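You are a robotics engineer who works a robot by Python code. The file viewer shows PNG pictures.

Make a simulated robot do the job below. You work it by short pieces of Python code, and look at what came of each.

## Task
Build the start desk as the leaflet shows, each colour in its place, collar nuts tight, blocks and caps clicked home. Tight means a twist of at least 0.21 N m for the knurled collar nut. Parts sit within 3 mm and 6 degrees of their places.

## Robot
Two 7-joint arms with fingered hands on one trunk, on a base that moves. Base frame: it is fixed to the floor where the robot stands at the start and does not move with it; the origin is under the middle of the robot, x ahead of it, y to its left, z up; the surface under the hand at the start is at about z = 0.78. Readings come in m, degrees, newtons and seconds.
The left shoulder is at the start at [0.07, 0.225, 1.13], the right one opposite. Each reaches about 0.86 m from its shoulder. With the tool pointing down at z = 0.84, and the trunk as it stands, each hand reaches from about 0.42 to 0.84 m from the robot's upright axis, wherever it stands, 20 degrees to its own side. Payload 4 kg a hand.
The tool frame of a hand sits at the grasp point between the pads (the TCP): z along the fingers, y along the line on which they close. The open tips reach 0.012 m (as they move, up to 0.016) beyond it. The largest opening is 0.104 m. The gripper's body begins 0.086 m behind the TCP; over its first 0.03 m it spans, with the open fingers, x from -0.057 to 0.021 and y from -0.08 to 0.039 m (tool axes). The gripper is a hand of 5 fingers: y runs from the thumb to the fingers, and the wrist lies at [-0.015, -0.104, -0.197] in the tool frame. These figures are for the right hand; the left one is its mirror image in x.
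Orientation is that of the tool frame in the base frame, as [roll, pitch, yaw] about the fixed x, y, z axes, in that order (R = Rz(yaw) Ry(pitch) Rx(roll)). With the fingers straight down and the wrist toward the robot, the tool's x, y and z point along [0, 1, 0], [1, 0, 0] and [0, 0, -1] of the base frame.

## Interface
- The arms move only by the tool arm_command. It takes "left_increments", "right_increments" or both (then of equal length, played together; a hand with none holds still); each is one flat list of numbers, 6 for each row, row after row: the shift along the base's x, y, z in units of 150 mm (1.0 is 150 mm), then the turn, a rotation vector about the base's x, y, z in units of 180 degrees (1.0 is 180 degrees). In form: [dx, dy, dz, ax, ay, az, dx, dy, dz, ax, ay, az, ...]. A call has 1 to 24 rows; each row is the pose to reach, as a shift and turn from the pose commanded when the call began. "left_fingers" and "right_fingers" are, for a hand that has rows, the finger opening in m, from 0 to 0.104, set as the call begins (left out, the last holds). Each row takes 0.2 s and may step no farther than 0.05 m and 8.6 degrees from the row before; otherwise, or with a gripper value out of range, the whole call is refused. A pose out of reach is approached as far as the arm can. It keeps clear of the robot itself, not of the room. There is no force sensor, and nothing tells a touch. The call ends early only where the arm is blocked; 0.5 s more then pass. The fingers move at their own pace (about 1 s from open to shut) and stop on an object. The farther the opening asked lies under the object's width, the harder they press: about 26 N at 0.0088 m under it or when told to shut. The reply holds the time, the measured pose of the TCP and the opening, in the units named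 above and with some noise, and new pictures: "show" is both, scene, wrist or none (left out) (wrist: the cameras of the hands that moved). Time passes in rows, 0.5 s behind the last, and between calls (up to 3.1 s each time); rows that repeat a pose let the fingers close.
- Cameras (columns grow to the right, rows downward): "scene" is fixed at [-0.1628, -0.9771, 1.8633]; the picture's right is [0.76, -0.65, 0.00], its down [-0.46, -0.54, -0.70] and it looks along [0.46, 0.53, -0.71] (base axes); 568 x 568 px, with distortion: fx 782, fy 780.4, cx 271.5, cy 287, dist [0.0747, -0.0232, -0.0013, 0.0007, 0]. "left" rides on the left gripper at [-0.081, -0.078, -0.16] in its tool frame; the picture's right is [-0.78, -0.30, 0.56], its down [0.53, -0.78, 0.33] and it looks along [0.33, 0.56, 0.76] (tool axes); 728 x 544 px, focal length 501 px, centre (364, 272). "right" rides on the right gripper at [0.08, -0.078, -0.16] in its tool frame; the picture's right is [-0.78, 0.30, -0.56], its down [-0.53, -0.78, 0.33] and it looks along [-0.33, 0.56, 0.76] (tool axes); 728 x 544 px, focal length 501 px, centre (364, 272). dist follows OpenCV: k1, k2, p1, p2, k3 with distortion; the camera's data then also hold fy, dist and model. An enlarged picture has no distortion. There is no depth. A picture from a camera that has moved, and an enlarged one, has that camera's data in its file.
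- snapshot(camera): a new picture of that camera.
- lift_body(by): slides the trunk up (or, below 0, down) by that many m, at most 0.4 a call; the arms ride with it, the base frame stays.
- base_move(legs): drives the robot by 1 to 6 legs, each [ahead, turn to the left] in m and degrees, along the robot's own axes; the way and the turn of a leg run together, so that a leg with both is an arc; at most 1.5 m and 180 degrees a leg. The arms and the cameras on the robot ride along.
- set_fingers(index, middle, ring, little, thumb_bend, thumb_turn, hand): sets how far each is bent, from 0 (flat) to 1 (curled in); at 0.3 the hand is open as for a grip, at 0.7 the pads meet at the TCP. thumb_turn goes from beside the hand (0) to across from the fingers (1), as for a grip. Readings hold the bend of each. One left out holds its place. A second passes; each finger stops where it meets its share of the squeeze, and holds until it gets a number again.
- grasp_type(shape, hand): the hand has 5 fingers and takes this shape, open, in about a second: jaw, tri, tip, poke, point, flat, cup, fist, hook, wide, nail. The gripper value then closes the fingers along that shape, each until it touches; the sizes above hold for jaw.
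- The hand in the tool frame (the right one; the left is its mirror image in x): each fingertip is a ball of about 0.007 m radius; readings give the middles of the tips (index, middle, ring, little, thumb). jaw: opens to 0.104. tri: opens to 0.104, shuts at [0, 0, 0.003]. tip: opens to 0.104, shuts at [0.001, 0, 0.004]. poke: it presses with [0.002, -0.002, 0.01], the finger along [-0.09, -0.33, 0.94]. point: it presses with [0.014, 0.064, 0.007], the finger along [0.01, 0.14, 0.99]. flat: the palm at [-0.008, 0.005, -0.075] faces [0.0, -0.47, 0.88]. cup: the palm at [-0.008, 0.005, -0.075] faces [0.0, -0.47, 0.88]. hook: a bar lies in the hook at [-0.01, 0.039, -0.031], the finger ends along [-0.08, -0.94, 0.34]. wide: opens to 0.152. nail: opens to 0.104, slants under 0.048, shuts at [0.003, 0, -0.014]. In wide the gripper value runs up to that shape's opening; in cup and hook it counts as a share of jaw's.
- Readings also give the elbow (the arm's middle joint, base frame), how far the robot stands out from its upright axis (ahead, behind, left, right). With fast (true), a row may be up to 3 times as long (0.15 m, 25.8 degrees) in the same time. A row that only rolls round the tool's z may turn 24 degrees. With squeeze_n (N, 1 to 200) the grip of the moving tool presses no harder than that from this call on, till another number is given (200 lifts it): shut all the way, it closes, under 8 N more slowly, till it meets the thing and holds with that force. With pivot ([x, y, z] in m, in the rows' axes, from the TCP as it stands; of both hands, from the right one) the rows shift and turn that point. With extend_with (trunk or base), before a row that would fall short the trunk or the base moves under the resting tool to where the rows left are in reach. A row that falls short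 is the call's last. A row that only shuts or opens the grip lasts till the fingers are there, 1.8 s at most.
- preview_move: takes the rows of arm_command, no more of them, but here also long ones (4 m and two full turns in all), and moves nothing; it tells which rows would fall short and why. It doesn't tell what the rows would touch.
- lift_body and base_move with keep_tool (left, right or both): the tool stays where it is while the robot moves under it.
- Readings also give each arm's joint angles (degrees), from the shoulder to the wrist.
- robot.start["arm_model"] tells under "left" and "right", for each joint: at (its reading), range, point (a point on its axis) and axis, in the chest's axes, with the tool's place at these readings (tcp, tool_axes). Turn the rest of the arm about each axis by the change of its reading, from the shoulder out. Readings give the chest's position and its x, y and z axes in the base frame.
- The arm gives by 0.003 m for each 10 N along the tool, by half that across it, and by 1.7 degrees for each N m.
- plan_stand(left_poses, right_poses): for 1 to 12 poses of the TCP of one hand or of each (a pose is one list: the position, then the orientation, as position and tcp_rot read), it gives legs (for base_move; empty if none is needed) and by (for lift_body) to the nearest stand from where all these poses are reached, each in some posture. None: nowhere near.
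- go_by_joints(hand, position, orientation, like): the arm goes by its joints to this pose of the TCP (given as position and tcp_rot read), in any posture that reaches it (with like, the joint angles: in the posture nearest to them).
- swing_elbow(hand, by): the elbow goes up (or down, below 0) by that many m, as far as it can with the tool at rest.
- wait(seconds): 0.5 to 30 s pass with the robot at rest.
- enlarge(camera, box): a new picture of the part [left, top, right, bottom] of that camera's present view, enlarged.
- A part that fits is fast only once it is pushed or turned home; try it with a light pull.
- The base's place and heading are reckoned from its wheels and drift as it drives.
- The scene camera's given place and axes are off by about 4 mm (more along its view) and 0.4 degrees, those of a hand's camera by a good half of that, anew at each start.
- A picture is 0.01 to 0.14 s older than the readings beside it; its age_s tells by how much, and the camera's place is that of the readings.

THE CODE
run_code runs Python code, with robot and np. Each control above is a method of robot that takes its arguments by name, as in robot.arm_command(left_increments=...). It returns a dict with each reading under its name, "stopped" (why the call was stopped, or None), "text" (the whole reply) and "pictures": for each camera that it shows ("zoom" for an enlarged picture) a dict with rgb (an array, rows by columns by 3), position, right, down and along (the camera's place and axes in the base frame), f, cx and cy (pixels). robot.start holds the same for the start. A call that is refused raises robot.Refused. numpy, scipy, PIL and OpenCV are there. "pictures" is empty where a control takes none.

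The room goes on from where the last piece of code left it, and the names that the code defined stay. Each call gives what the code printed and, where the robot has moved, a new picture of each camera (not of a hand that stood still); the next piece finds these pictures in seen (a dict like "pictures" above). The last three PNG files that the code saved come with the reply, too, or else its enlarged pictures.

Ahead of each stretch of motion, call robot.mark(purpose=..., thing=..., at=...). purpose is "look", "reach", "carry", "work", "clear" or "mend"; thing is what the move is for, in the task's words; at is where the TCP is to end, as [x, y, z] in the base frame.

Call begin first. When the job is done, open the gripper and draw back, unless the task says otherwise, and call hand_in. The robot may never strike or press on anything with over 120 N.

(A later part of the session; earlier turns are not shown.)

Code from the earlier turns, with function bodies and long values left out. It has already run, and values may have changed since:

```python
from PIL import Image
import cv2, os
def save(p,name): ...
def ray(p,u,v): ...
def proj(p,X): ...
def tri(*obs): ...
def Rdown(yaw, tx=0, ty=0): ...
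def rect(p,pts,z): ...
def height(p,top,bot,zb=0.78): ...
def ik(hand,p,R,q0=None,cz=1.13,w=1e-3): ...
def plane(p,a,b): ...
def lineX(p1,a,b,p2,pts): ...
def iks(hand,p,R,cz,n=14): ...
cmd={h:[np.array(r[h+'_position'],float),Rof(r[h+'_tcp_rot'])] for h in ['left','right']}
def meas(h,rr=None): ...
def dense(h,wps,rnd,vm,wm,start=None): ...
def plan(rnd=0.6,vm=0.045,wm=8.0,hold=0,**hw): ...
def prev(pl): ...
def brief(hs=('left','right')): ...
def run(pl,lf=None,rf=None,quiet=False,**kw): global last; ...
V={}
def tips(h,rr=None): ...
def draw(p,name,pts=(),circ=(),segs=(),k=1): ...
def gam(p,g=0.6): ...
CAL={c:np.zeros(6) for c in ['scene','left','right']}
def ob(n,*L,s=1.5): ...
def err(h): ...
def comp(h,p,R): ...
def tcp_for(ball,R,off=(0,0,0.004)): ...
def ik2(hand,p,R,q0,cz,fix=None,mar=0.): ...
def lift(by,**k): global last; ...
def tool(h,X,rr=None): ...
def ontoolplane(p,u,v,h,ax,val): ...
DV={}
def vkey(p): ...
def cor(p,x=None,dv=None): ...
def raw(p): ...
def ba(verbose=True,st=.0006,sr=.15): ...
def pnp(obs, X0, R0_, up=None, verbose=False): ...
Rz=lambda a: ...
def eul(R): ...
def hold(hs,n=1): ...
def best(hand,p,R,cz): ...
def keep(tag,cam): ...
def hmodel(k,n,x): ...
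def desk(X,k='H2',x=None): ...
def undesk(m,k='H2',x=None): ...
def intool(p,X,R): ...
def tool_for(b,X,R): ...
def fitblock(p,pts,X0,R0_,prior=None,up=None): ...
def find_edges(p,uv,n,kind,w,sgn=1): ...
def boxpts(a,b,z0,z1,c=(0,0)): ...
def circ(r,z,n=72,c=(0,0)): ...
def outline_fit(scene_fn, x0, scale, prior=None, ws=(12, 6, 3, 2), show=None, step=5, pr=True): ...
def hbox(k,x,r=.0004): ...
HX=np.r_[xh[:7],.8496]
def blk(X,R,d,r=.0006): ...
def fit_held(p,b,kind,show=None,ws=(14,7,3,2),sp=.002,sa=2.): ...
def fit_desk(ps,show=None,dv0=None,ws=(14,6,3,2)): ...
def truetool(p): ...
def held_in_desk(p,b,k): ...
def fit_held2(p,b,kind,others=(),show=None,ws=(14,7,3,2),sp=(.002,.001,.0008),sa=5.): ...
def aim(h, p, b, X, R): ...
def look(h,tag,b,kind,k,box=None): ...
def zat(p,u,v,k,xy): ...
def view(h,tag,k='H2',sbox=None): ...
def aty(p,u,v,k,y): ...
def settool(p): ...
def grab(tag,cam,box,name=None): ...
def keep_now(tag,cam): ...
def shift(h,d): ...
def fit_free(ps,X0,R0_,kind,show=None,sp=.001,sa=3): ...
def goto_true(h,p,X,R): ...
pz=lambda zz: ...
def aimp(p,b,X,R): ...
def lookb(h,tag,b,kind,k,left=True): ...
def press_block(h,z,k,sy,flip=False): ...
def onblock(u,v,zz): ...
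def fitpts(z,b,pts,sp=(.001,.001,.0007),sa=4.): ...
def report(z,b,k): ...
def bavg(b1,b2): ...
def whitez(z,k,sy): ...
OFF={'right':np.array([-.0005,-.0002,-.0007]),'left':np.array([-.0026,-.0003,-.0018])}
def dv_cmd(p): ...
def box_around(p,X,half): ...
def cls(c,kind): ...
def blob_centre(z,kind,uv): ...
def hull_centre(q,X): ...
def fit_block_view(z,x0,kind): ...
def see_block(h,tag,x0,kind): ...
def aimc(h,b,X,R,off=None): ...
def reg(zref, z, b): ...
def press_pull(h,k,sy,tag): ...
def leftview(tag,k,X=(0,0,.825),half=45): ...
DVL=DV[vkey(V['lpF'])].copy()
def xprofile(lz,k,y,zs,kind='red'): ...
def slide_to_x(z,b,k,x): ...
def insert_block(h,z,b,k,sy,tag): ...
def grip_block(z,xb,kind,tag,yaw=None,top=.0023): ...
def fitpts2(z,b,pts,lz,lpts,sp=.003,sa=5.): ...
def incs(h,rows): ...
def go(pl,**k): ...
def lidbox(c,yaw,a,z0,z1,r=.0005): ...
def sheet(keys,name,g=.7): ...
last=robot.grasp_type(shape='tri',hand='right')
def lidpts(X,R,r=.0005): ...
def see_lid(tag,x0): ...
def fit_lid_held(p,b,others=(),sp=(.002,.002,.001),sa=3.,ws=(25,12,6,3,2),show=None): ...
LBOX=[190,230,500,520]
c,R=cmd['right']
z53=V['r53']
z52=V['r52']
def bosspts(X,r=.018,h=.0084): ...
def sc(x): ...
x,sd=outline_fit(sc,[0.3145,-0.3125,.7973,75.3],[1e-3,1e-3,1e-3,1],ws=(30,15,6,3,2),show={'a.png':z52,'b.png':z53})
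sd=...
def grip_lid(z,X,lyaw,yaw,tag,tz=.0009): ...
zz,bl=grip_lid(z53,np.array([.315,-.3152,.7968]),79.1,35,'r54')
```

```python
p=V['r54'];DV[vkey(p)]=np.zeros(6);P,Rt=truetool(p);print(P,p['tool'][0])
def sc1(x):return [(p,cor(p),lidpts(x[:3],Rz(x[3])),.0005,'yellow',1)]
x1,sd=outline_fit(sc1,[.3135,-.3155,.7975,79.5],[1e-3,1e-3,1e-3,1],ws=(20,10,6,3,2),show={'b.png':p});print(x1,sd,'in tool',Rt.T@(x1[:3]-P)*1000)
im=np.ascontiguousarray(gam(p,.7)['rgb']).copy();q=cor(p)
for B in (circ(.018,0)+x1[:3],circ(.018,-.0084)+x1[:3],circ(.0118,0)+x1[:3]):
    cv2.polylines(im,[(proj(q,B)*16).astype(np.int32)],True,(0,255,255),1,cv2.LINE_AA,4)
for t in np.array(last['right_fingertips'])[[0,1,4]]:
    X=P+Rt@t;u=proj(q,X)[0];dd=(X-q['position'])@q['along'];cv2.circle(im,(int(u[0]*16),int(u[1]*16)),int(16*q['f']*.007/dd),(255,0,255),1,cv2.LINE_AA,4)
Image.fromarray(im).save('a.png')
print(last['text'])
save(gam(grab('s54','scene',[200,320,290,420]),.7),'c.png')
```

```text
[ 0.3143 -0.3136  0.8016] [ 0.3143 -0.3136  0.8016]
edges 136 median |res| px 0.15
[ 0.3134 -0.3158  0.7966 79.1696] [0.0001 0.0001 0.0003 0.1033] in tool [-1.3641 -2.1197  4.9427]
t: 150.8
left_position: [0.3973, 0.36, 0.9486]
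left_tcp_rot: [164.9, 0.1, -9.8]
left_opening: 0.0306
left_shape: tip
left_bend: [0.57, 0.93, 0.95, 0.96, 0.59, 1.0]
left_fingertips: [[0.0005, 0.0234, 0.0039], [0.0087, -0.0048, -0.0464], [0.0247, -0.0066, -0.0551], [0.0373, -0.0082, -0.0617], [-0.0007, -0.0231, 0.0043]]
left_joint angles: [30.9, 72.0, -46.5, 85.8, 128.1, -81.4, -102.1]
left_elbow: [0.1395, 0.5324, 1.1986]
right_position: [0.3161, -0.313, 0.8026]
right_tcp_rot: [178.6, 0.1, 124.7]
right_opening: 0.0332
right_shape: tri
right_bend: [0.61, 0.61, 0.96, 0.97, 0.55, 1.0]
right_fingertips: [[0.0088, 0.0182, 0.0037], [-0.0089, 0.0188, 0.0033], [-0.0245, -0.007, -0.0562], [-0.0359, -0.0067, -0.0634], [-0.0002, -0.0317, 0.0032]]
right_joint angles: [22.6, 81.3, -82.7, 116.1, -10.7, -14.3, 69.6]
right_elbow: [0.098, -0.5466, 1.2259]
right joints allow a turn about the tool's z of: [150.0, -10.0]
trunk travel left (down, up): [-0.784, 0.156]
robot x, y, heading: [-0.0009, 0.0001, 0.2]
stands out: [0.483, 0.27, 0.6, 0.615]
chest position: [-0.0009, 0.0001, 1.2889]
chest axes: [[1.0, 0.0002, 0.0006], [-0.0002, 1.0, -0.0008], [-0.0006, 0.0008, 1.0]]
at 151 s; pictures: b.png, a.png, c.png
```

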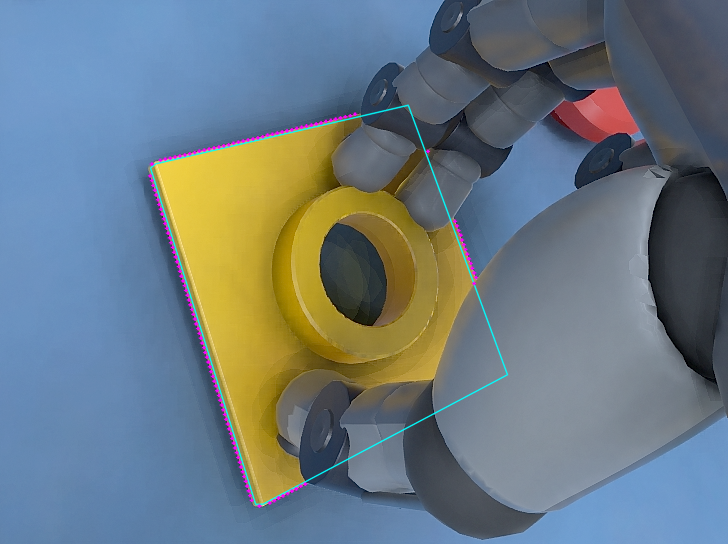

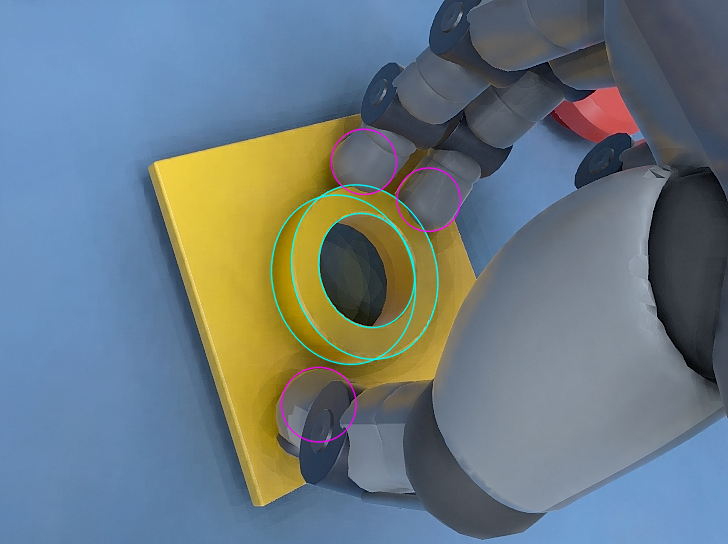

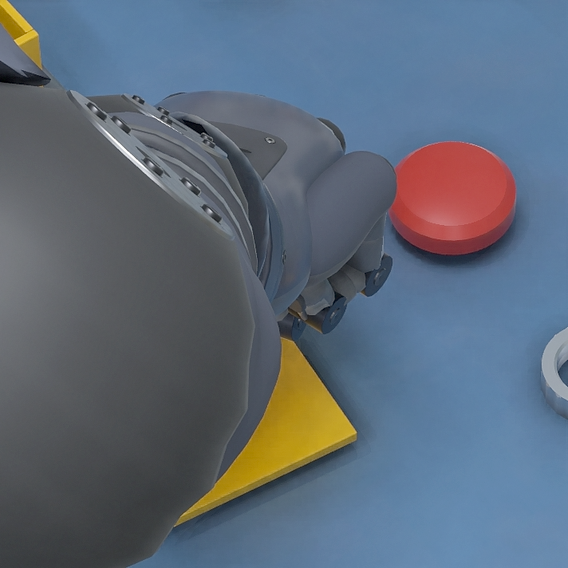

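```python
robot.mark(purpose='mend',thing='yellow lid',at=[0.316,-0.314,0.8005])
Rt=Rdown(35,tx=3.3);X=np.array([.3145,-.3155,.7968]);t=np.array([-.0003,-.0015,.0036])
pa=X-Rt@t-OFF['right'];print(pa,cmd['right'][0])
c,R=cmd['right']
run({'right':[(c+[0,0,.005],R),(pa+[0,0,.001],Rt),(pa,Rt)]},rf=.048);print('open',np.array(last['right_fingertips'])[[0,1,4]])
run(hold(['right'],1),rf=0.,squeeze_n=12);print(np.array(last['right_fingertips'])[[0,1,4]])
def lid_free(p,x0,name='a.png'):
    P,Rt=truetool(p)
    def sc1(x):return [(p,cor(p),lidpts(x[:3],Rz(x[3])),.0005,'yellow',1)]
    x1,sd=outline_fit(sc1,x0,[1e-3,1e-3,1e-3,1],ws=(20,10,6,3,2));b=(Rt.T@(x1[:3]-P),Rt.T@Rz(x1[3]));print('lid',x1,'in tool',(b[0]*1000).round(2))
    lid_show(p,b,name);return b
def lid_show(p,b,name):
    P,Rt=truetool(p);X=P+Rt@b[0];R=Rt@b[1];im=np.ascontiguousarray(gam(p,.7)['rgb']).copy();q=cor(p)
    for B in (circ(.018,0),circ(.018,-.0084),circ(.0118,0),boxpts(.034,.034,-.0084,-.0084)[[0,2,6,4]]):
        cv2.polylines(im,[(proj(q,B@R.T+X)*16).astype(np.int32)],True,(0,255,255),1,cv2.LINE_AA,4)
    Image.fromarray(im).save(name)
zz=grab('r55','right',LBOX);DV[vkey(zz)]=dv_cmd(zz);bl=lid_free(zz,np.r_[X,79.2])
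```

```text
[ 0.3162 -0.3141  0.801 ] [ 0.3169 -0.3136  0.7985]
right t 151.9 pos [ 0.3174 -0.3133  0.8024] err mm [1.2 0.8 1.4] rot err [ 0.26 -0.55  0.2 ] open 0.0491 q [37.7, 80.5, -96.1, 116.8, 6.9, -17.5, 54.9] elb [0.1145, -0.5477, 1.2287] cz 1.2885
open [[ 0.0081  0.031   0.0025]
 [-0.0089  0.0317  0.0029]
 [-0.0002 -0.0317  0.0032]]
right t 153.0 pos [ 0.318  -0.3139  0.8027] err mm [1.8 0.2 1.7] rot err [ 0.32 -0.63  0.3 ] open 0.0353 q [37.7, 80.4, -96.0, 116.8, 6.9, -17.4, 54.9] elb [0.1145, -0.5477, 1.2287] cz 1.2897
[[ 0.0089  0.0258  0.0041]
 [-0.0091  0.0201  0.004 ]
 [ 0.0001 -0.0285  0.003 ]]
edges 137 median |res| px 0.11
lid [ 0.3143 -0.3172  0.7946 78.7971] in tool [-1.56 -2.49  5.85]
at 153 s; pictures: scene, right, a.png
```

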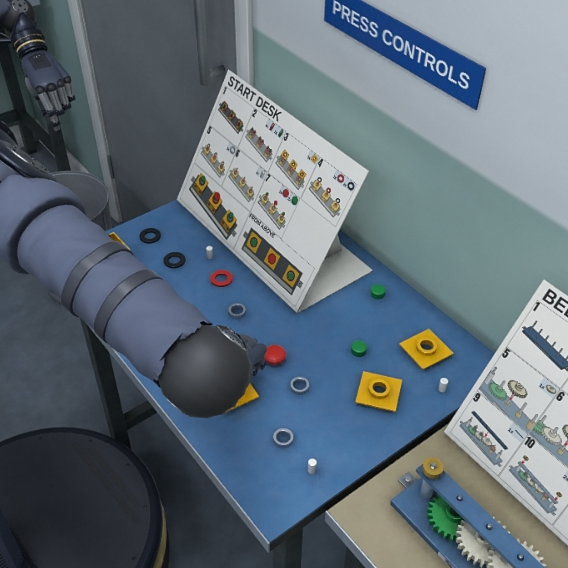

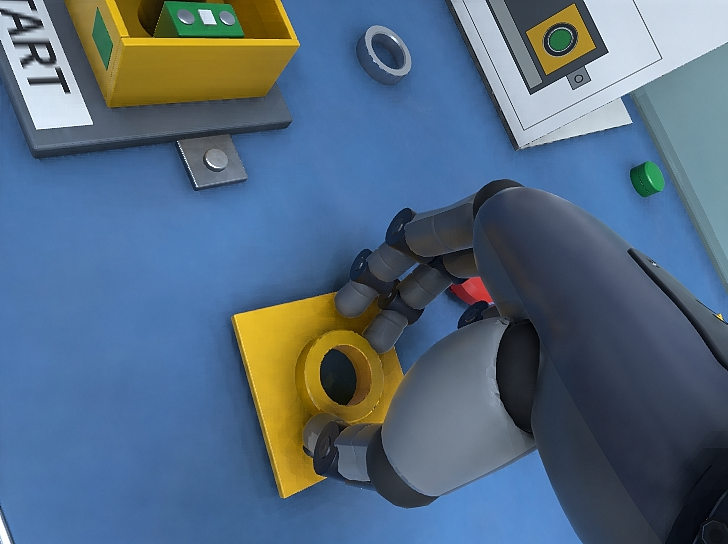

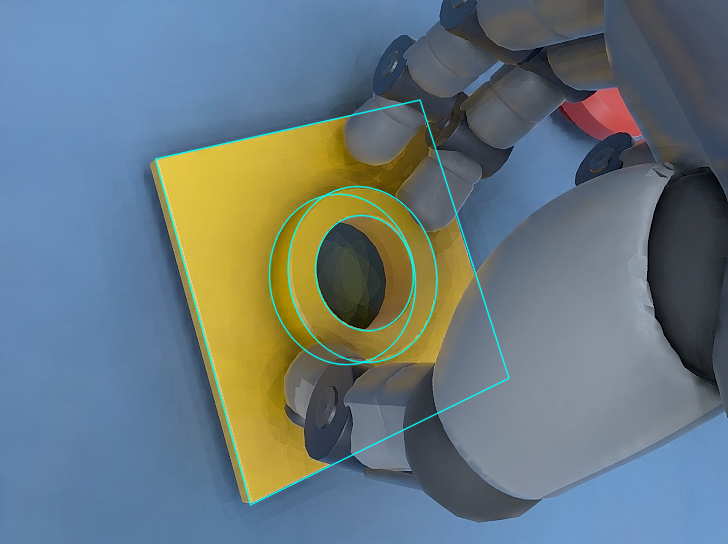

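```python
LF=keep_now('l55F','left');DV[vkey(LF)]=DVL;print(cor(LF)['position'],proj(cor(LF),[.3145,-.3155,.80]));save(gam(LF,.7),'a.png')
lz=grab('l55','left',box_around(LF,[.3145,-.3155,.80],45));save(gam(lz,.7),'b.png');print(CAL)
```

```text
[0.3382 0.487  1.0786] [[344.8862  66.7665]]
{'scene': array([-0.0012,  0.0001,  0.0012, -0.0019,  0.0002,  0.0022]), 'left': array([ 0.0017,  0.0009,  0.0002, -0.0022,  0.0004, -0.0008]), 'right': array([-0.0002,  0.0002,  0.0004,  0.0005,  0.0038, -0.0007])}
at 153 s; pictures: a.png, b.png
```

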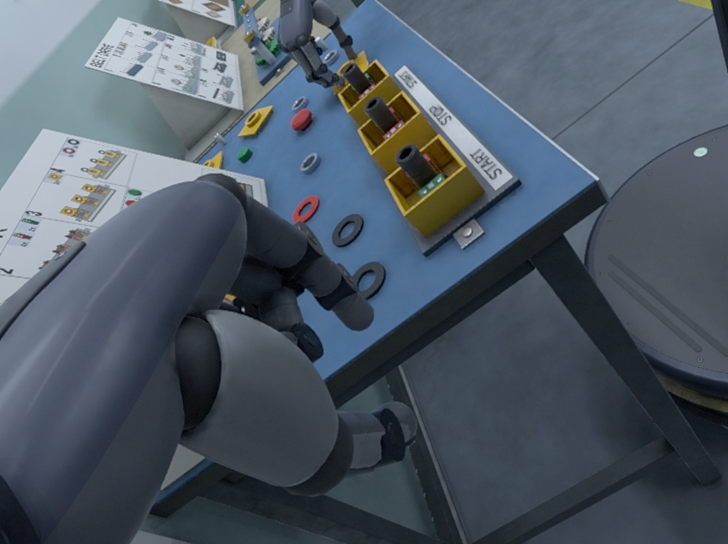

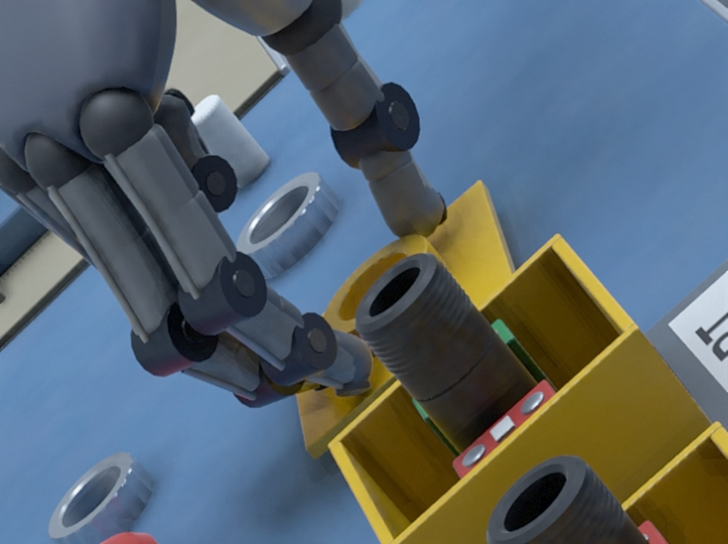

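```python
robot.mark(purpose='mend',thing='yellow lid',at=[0.315,-0.315,0.815])
c,R=cmd['right'];Rt=Rdown(35);X=np.array([.3145,-.3160,.7968])
ph=X+[0,0,.018]-OFF['right']
run({'right':[(c+[0,0,.003],R),(c+[0,0,.008],Rdown(35,tx=1.5)),(ph,Rt)]},rf=.056,quiet=True)
last=robot.grasp_type(shape='nail',hand='right');print(last['right_fingertips'],last['right_opening'])
run(hold(['right'],1),rf=.046);print(last['right_fingertips'],last['right_bend'])
zz=grab('r56','right',LBOX);DV[vkey(zz)]=dv_cmd(zz);bl=lid_free(zz,np.r_[X,79.])
save(gam(grab('l56','left',box_around(LF,[.3145,-.3155,.82],45)),.7),'b.png')
```

```text
[[0.001, 0.0576, 0.0018], [-0.0083, -0.0039, -0.0452], [-0.0242, -0.007, -0.0551], [-0.0369, -0.0074, -0.0611], [0.0004, -0.058, 0.0016]] 0.0917
right t 156.9 pos [ 0.3152 -0.3158  0.8147] err mm [ 0.2  0.  -0.8] rot err [-0.31  0.27  0.2 ] open 0.0457 q [33.9, 83.1, -92.6, 118.5, -0.8, -15.3, 61.6] elb [0.1033, -0.5493, 1.2392] cz 1.2898
[[0.0004, 0.0299, -0.0139], [-0.009, -0.0039, -0.0471], [-0.0242, -0.007, -0.0551], [-0.0369, -0.0074, -0.0611], [0.001, -0.0307, -0.0143]] [0.61, 0.93, 0.95, 0.96, 0.39, 1.0]
edges 201 median |res| px 0.09
lid [ 0.3163 -0.3163  0.7967 78.7049] in tool [-1.28  1.37 18.12]
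at 157 s; pictures: scene, right, a.png, b.png
```

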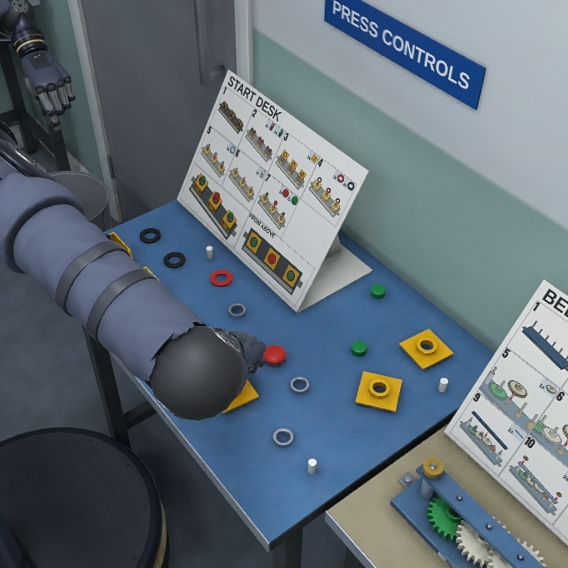

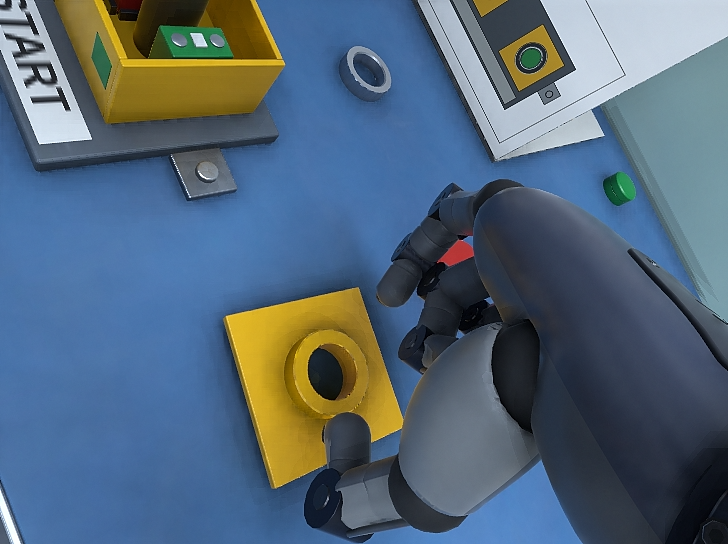

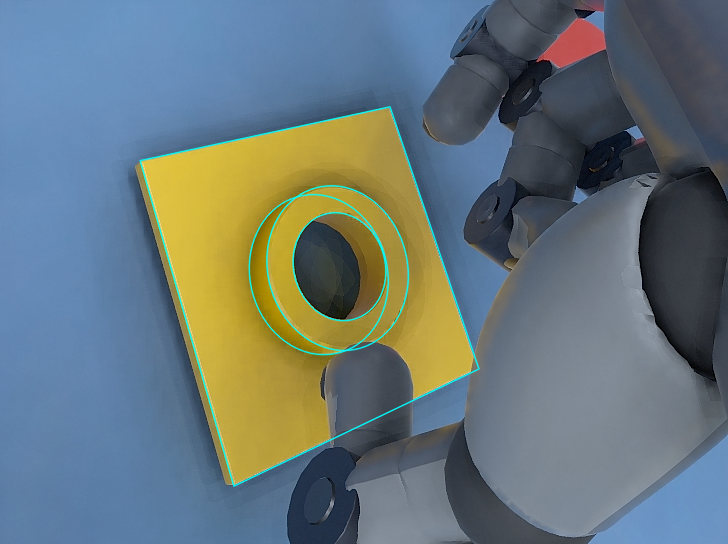

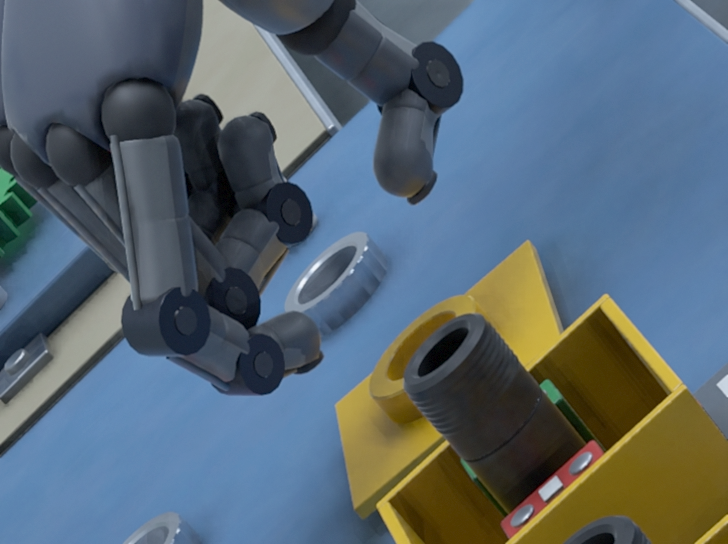

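```python
robot.mark(purpose='reach',thing='yellow lid',at=[0.316,-0.316,0.783])
Rt=Rdown(35);X=np.array([.3163,-.3163,.7967]);t=np.array([.0003,.0003,-.0084-.0056-.0008])
pa,Ra_=goto_true('right',zz,X-Rt@t,Rt);print(pa)
go(plan(right=[(pa+[0,0,.012],Ra_,.014),(pa,Ra_,.008)],rnd=.4));print(np.array(last['right_fingertips'])[[0,4]])
run(hold(['right'],1),rf=0.,squeeze_n=6);print(np.array(last['right_fingertips'])[[0,4]])
LBOX2=[230,220,540,510]
zz=grab('r57','right',LBOX2);DV[vkey(zz)]=dv_cmd(zz);bl=lid_free(zz,np.r_[X,78.7])
save(gam(grab('l57','left',box_around(LF,[.3145,-.3155,.80],45)),.7),'b.png')
```

```text
[ 0.3167 -0.3165  0.7826]
right t 158.1 pos [ 0.3183 -0.3157  0.7836] err mm [1.6 0.8 1. ] rot err [ 0.11 -0.09  0.28] open 0.0448 q [27.0, 78.8, -88.0, 112.5, -10.9, -13.5, 69.9] elb [0.1106, -0.5435, 1.2159] cz 1.2898
[[ 0.0004  0.0299 -0.0139]
 [ 0.0011 -0.0312 -0.0157]]
right t 158.8 pos [ 0.3173 -0.3158  0.7827] err mm [0.6 0.7 0.1] rot err [0.13 0.05 0.28] open 0.0376 q [26.9, 78.7, -87.9, 112.5, -11.0, -13.5, 70.0] elb [0.1106, -0.5435, 1.2159] cz 1.2897
[[ 0.0019  0.0233 -0.0133]
 [ 0.0016 -0.028  -0.0155]]
edges 135 median |res| px 0.08
lid [ 0.3155 -0.3163  0.7958 78.7945] in tool [  0.74  -0.35 -13.94]
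at 159 s; pictures: scene, right, a.png, b.png
```

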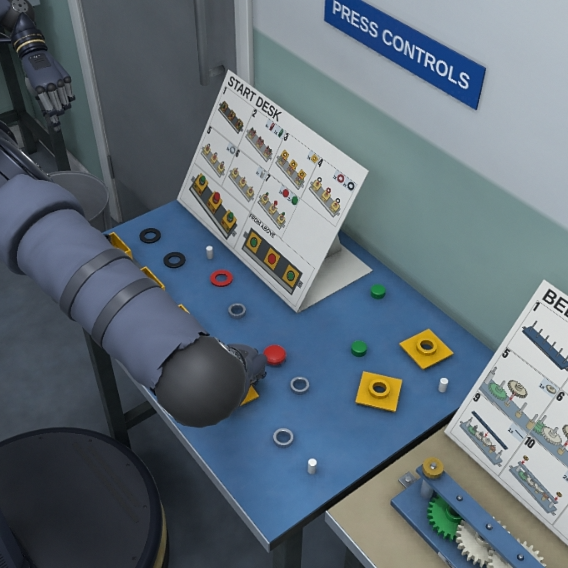

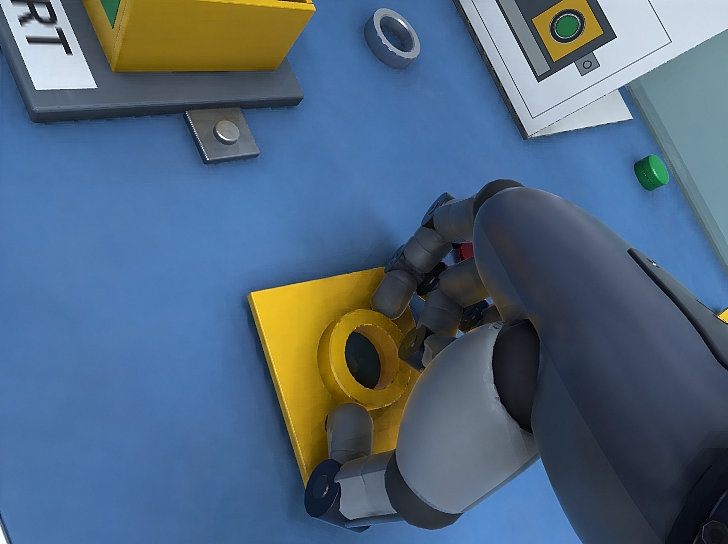

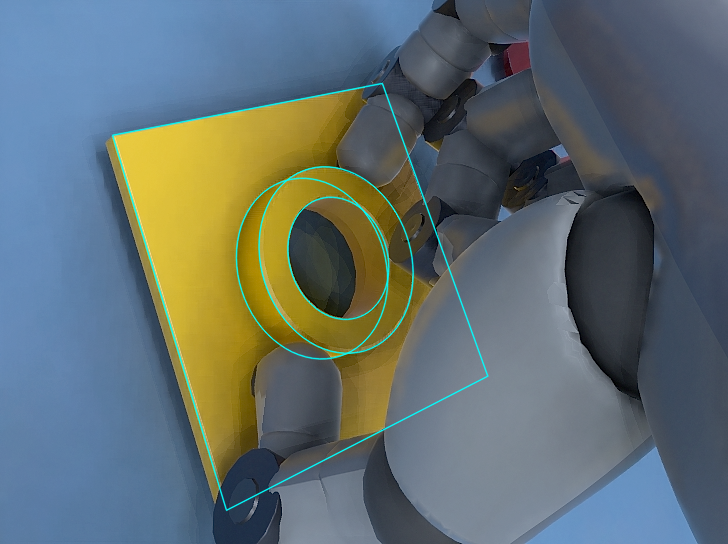

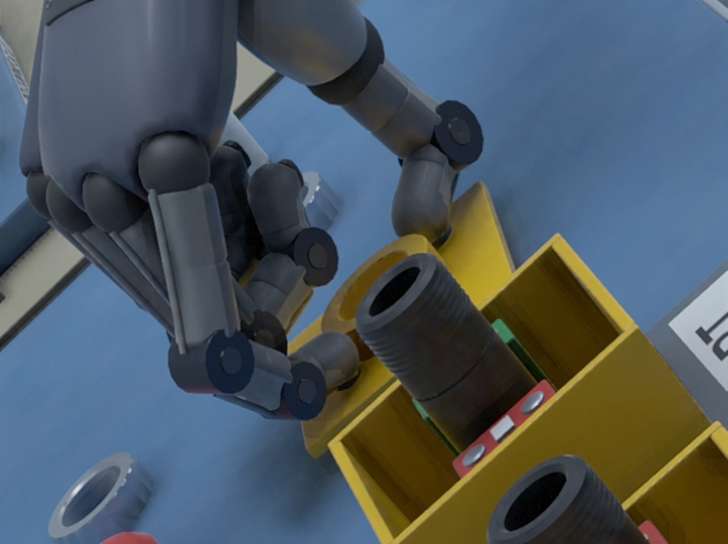

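```python
p=V['r57'];P,Rt=truetool(p);X=P+Rt@bl[0];RL=Rt@bl[1]
lz=V['l57'];q=cor(lz)
C=boxpts(.034,.034,-.0084,-.0084)[[0,2,6,4]]@RL.T+X
print(proj(q,C))
im=np.ascontiguousarray(gam(lz,.7)['rgb']).copy();im2=np.ascontiguousarray(gam(p,.7)['rgb']).copy()
for B in (circ(.018,0),circ(.0118,0),boxpts(.034,.034,-.0084,-.0084)[[0,2,6,4]]):
    cv2.polylines(im,[(proj(q,B@RL.T+X)*16).astype(np.int32)],True,(0,255,255),1,cv2.LINE_AA,4)
for t in np.array(last['right_fingertips'])[[0,4]]:
    Y=P+Rt@t
    for qq,ii in((q,im),(cor(p),im2)):
        u=proj(qq,Y)[0];dd=(Y-qq['position'])@qq['along'];cv2.circle(ii,(int(u[0]*16),int(u[1]*16)),int(16*qq['f']*.007/dd),(255,0,255),1,cv2.LINE_AA,4)
Image.fromarray(cv2.resize(im[130:480,240:560],None,fx=2.2,fy=2.2,interpolation=cv2.INTER_CUBIC)).save('a.png');Image.fromarray(cv2.resize(im2[80:480,180:480],None,fx=2,fy=2,interpolation=cv2.INTER_CUBIC)).save('b.png')
```

```text
[[297.4857 338.4494]
 [491.7385 172.4715]
 [524.7836 269.7601]
 [317.2832 443.2141]]
at 159 s; pictures: a.png, b.png
```

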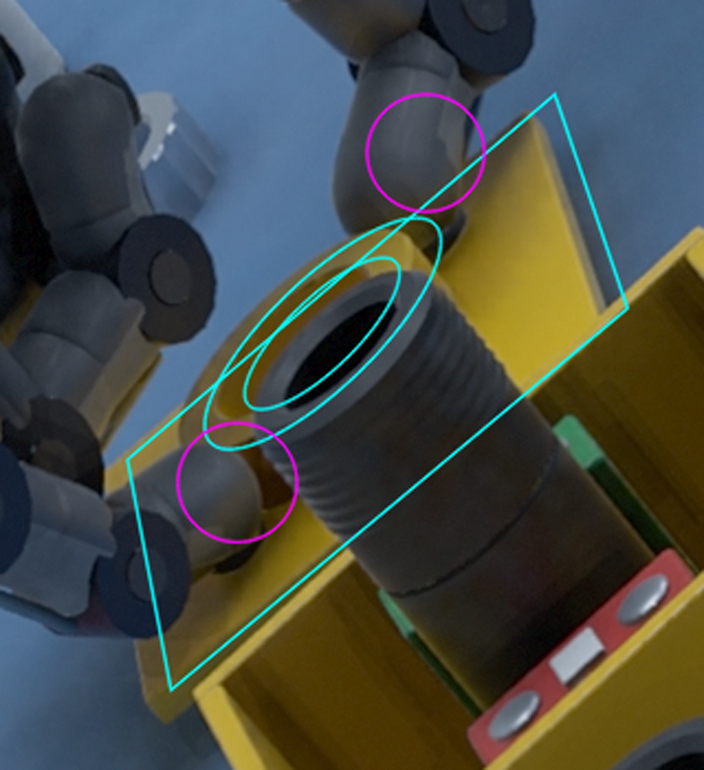

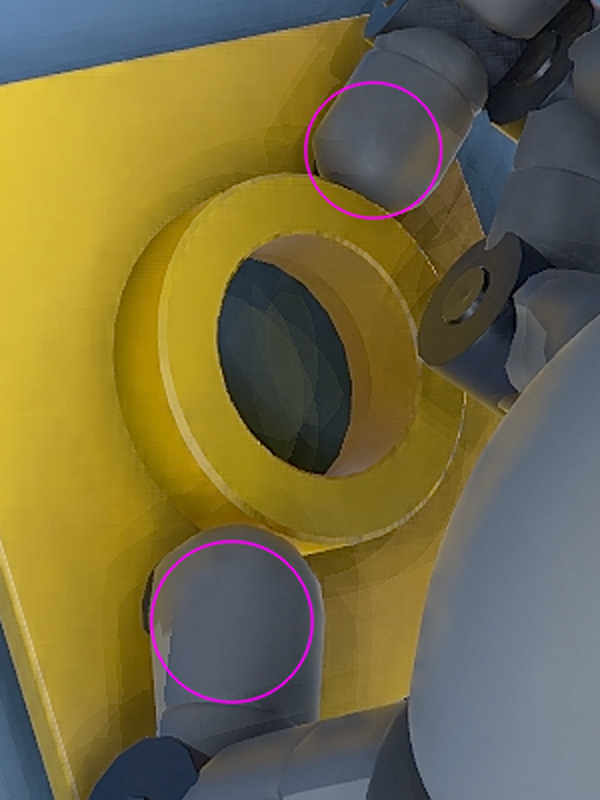

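```python
def now(n=4):
    rs=[robot.snapshot(camera='right') for i in range(n)]
    T=np.mean([np.array(r['right_fingertips'])[[0,1,4]] for r in rs],0);p=np.mean([r['right_position'] for r in rs],0)
    print('t',rs[-1]['t'],'open',[r['right_opening'] for r in rs],'err',((p-cmd['right'][0])*1000).round(1));print((T*1000).round(1));return T
now()
```

```text
Traceback (most recent call last):
  File "code127", line 5, in <module>
    now()
    ~~~^^
  File "code127", line 3, in now
    T=np.mean([np.array(r['right_fingertips'])[[0,1,4]] for r in rs],0);p=np.mean([r['right_position'] for r in rs],0)
                        ~^^^^^^^^^^^^^^^^^^^^
KeyError: 'right_fingertips'
at 159 s; pictures: none, as the robot has not moved
```

```python
r=robot.snapshot(camera='right');print(r.keys(),r['text'])
p=grab('r58','right',[300,270,460,450]);save(gam(p,.6),'a.png')
```

```text
dict_keys(['stopped', 'text', 'taken', 'pictures']) taken
at 159 s; pictures: a.png
```

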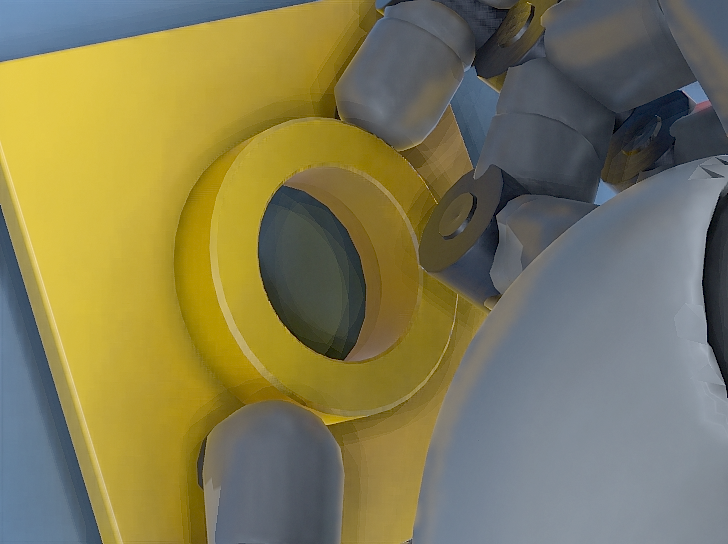

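```python
c,R=cmd['right']
run({'right':[(c+[0,0,.0007],R)]*2},rf=0.,squeeze_n=14);print(np.array(last['right_fingertips'])[[0,4]])
zz=grab('r59','right',LBOX2);DV[vkey(zz)]=dv_cmd(zz);bl=lid_free(zz,np.r_[X,78.7])
save(gam(grab('l59','left',box_around(LF,[.3145,-.3155,.80],45)),.7),'b.png')
```

```text
right t 159.7 pos [ 0.3151 -0.3162  0.7837] err mm [-1.6  0.3  0.4] rot err [ 0.05 -0.    0.28] open 0.0304 q [27.0, 78.8, -88.0, 112.6, -10.8, -13.5, 69.9] elb [0.1106, -0.5435, 1.2159] cz 1.2898
[[ 0.002   0.0218 -0.0144]
 [ 0.0015 -0.0245 -0.015 ]]
edges 139 median |res| px 0.08
lid [ 0.3154 -0.3158  0.7969 78.5004] in tool [  1.26  -0.07 -14.33]
at 160 s; pictures: scene, right, a.png, b.png
```

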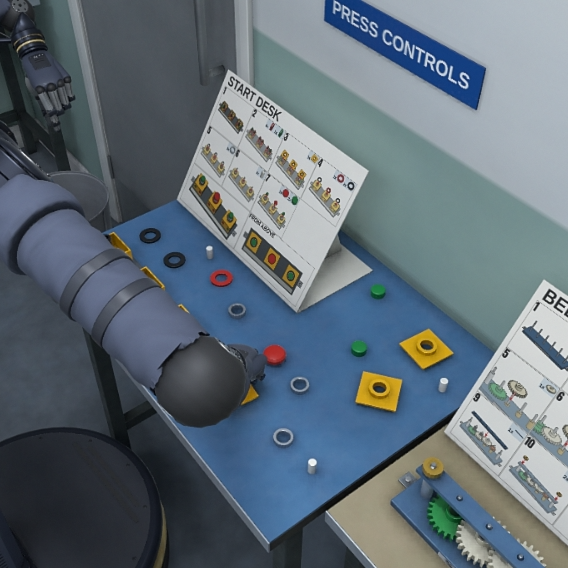

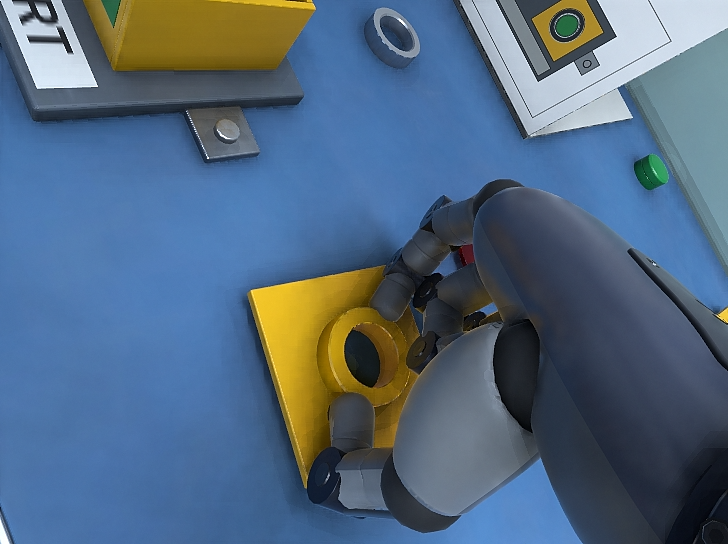

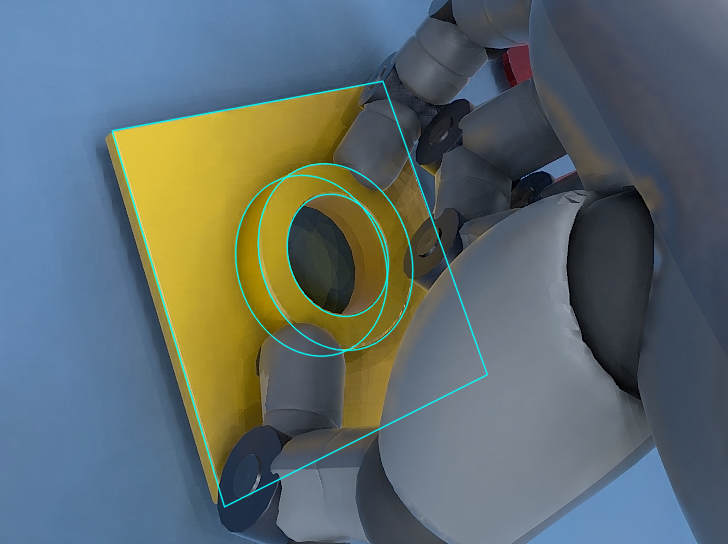

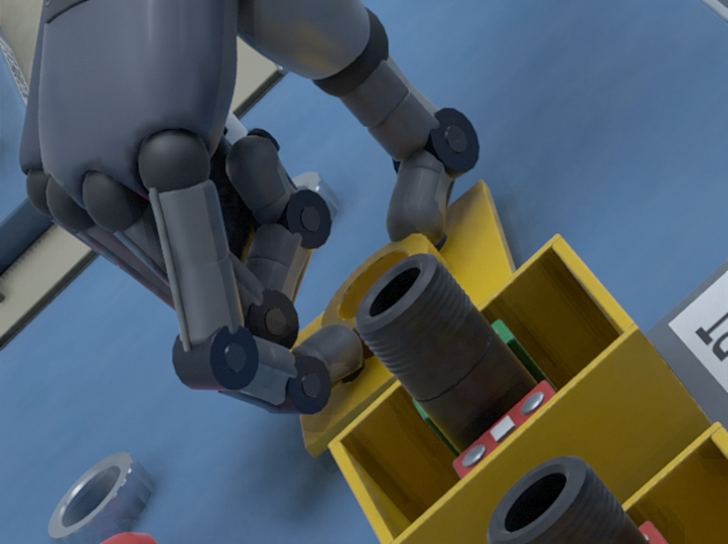

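```python
robot.mark(purpose='carry',thing='yellow lid',at=[0.334,0.093,0.822])
c,R=cmd['right']
run({'right':[(c+[0,0,d],R) for d in (.004,.012,.020,.026)]});print(np.array(last['right_fingertips'])[[0,4]])
zz=grab('r60','right',LBOX2);DV[vkey(zz)]=dv_cmd(zz);b2=fit_lid_held(zz,bl);lid_show(zz,b2,'a.png');print(eul(R@b2[1]))
save(gam(grab('l60','left',box_around(LF,[.3145,-.3155,.82],45)),.7),'b.png')
```

```text
right t 161.0 pos [ 0.3175 -0.316   0.8091] err mm [ 0.8  0.5 -0.2] rot err [ 0.05 -0.    0.28] open 0.03 q [31.7, 82.3, -90.8, 117.0, -3.4, -14.4, 63.8] elb [0.1025, -0.5514, 1.2363] cz 1.2897
[[ 0.002   0.0218 -0.0144]
 [ 0.0015 -0.0245 -0.015 ]]
edges 140 median |res| px 0.08
lid shift mm [-0.02 -0.13  0.11] [-0.27  0.25  0.28] +- [0.18 0.56 0.93] [0.57 0.46 0.2 ] at [  1.25  -0.2  -14.22]
[-0.3  0.3 78.7]
at 161 s; pictures: scene, right, a.png, b.png
```

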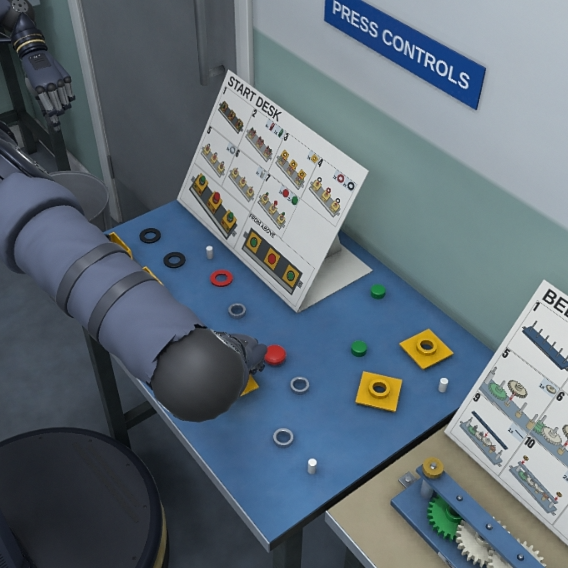

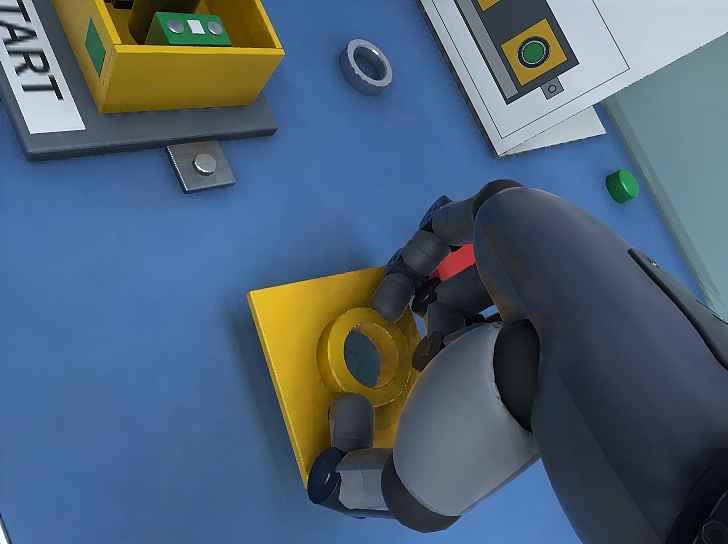

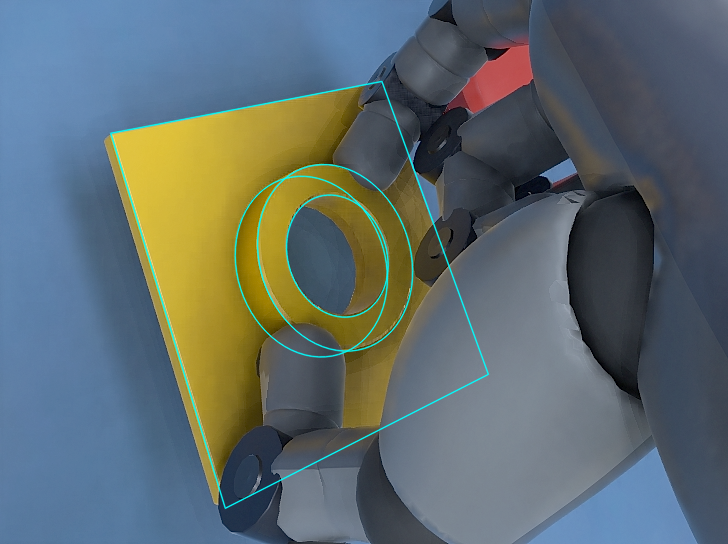

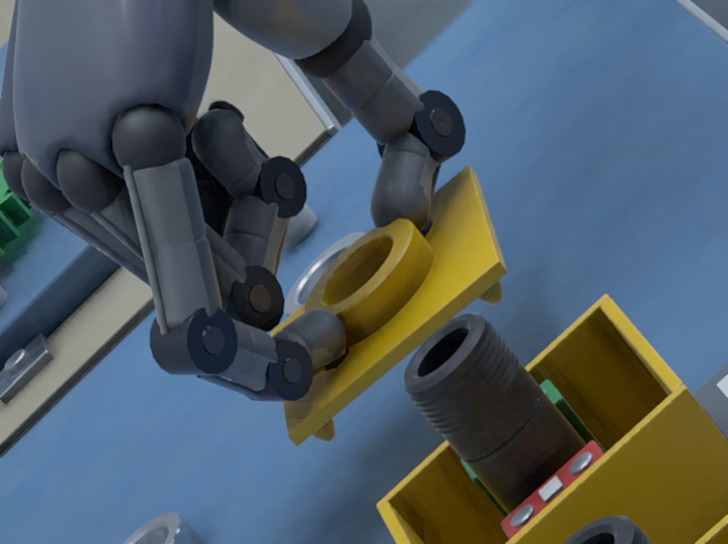

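```python
bl=b2;p=V['r60'];P,Rt=truetool(p);X=P+Rt@bl[0];RL=Rt@bl[1];lz=V['l60'];q=cor(lz)
C=boxpts(.034,.034,-.0084,-.0084)[[0,2,6,4]]@RL.T+X;uv=proj(q,C);print(uv)
d=np.mean([uv[1]-[470,167],uv[2]-[499,256],uv[3]-[289,432]],0);print(d)
for a,b in [((442,247),(283,187)),((440,133),(260,298))]:
    Y,e=tri((cor(p),*a),(q,*(np.array(b)+d)));print((Rt.T@(Y-P)*1000).round(1),np.round(e,4))
for b,c_ in [((492,301),2),((327,439),3)]:
    o,dd=ray(q,*(np.array(b)+d));m=boxpts(.029,.029,0,0)[[0,2,6,4]][c_]@RL.T+X;t=((m-o)[:2]@dd[:2])/(dd[:2]@dd[:2]);print('peg tip',(RL.T@(o+t*dd-X)*1000).round(1))
print(last['right_fingertips'],last['right_bend'])
```

```text
[[280.8486 322.2183]
 [478.1402 151.6397]
 [508.4294 246.9345]
 [297.5591 425.4813]]
[  8.7096 -10.3148]
[ -3.5  -2.2 -40.6] [0.0005 0.0005]
[ -2.9  25.5 -30.4] [0. 0.]
peg tip [ 29.6  25.5 -17.1]
peg tip [ 28.9 -28.3 -17.1]
[[0.002, 0.0218, -0.0144], [-0.0094, -0.0023, -0.0587], [-0.0247, -0.006, -0.0646], [-0.0369, -0.0051, -0.0699], [0.0015, -0.0245, -0.015]] [0.71, 1.0, 1.0, 1.0, 0.5, 1.0]
at 161 s; pictures: none, as the robot has not moved
```

```python
robot.mark(purpose='carry',thing='yellow lid',at=[0.334,0.093,0.822])
RLg=Rz(HX[2]+90)
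pa,Ra=aimc('right',bl,undesk([0,0,.870],'H1'),RLg);print(pa,eul(Ra))
c,R=cmd['right']
pl=plan(right=[(np.array([.318,-.300,.855]),None),(np.array([.320,-.23,.876]),None),(np.array([.332,.05,.876]),Ra),(pa+[0,0,.008],Ra,.02),(pa,Ra,.012)],rnd=.6)
for r in pl['right']:print(r[0].round(3),end=' ')
go(pl)
F=keep_now('r61F','right');save(gam(F,.7),'a.png');zz=grab('r61','right',LBOX2);save(gam(zz,.7),'b.png')
lz=grab('l61','left',box_around(LF,undesk([0,0,.84],'H1'),70));save(gam(lz,.7),'c.png')
```

```text
[0.3356 0.0926 0.8565] [179.9  -0.4 132.5]
[ 0.317 -0.309  0.827] [ 0.318 -0.288  0.853] [ 0.319 -0.251  0.868] [ 0.321 -0.211  0.875] [ 0.323 -0.169  0.876] [ 0.324 -0.128  0.876] [ 0.326 -0.085  0.876] [ 0.328 -0.044  0.876] [ 0.33  -0.002  0.876] [0.332 0.036 0.875] [0.333 0.063 0.872] [0.335 0.08  0.867] [0.335 0.091 0.861] [0.336 0.093 0.856] right t 164.2 pos [0.3354 0.0924 0.8536] err mm [-0.2 -0.2 -2.9] rot err [-0.37 -0.01 -0.18] open 0.0301 q [42.6, 16.5, -92.6, 112.5, 11.3, -71.4, 58.0] elb [0.2887, -0.3002, 1.0519] cz 1.29
at 164 s; pictures: scene, right, a.png, b.png, c.png
```

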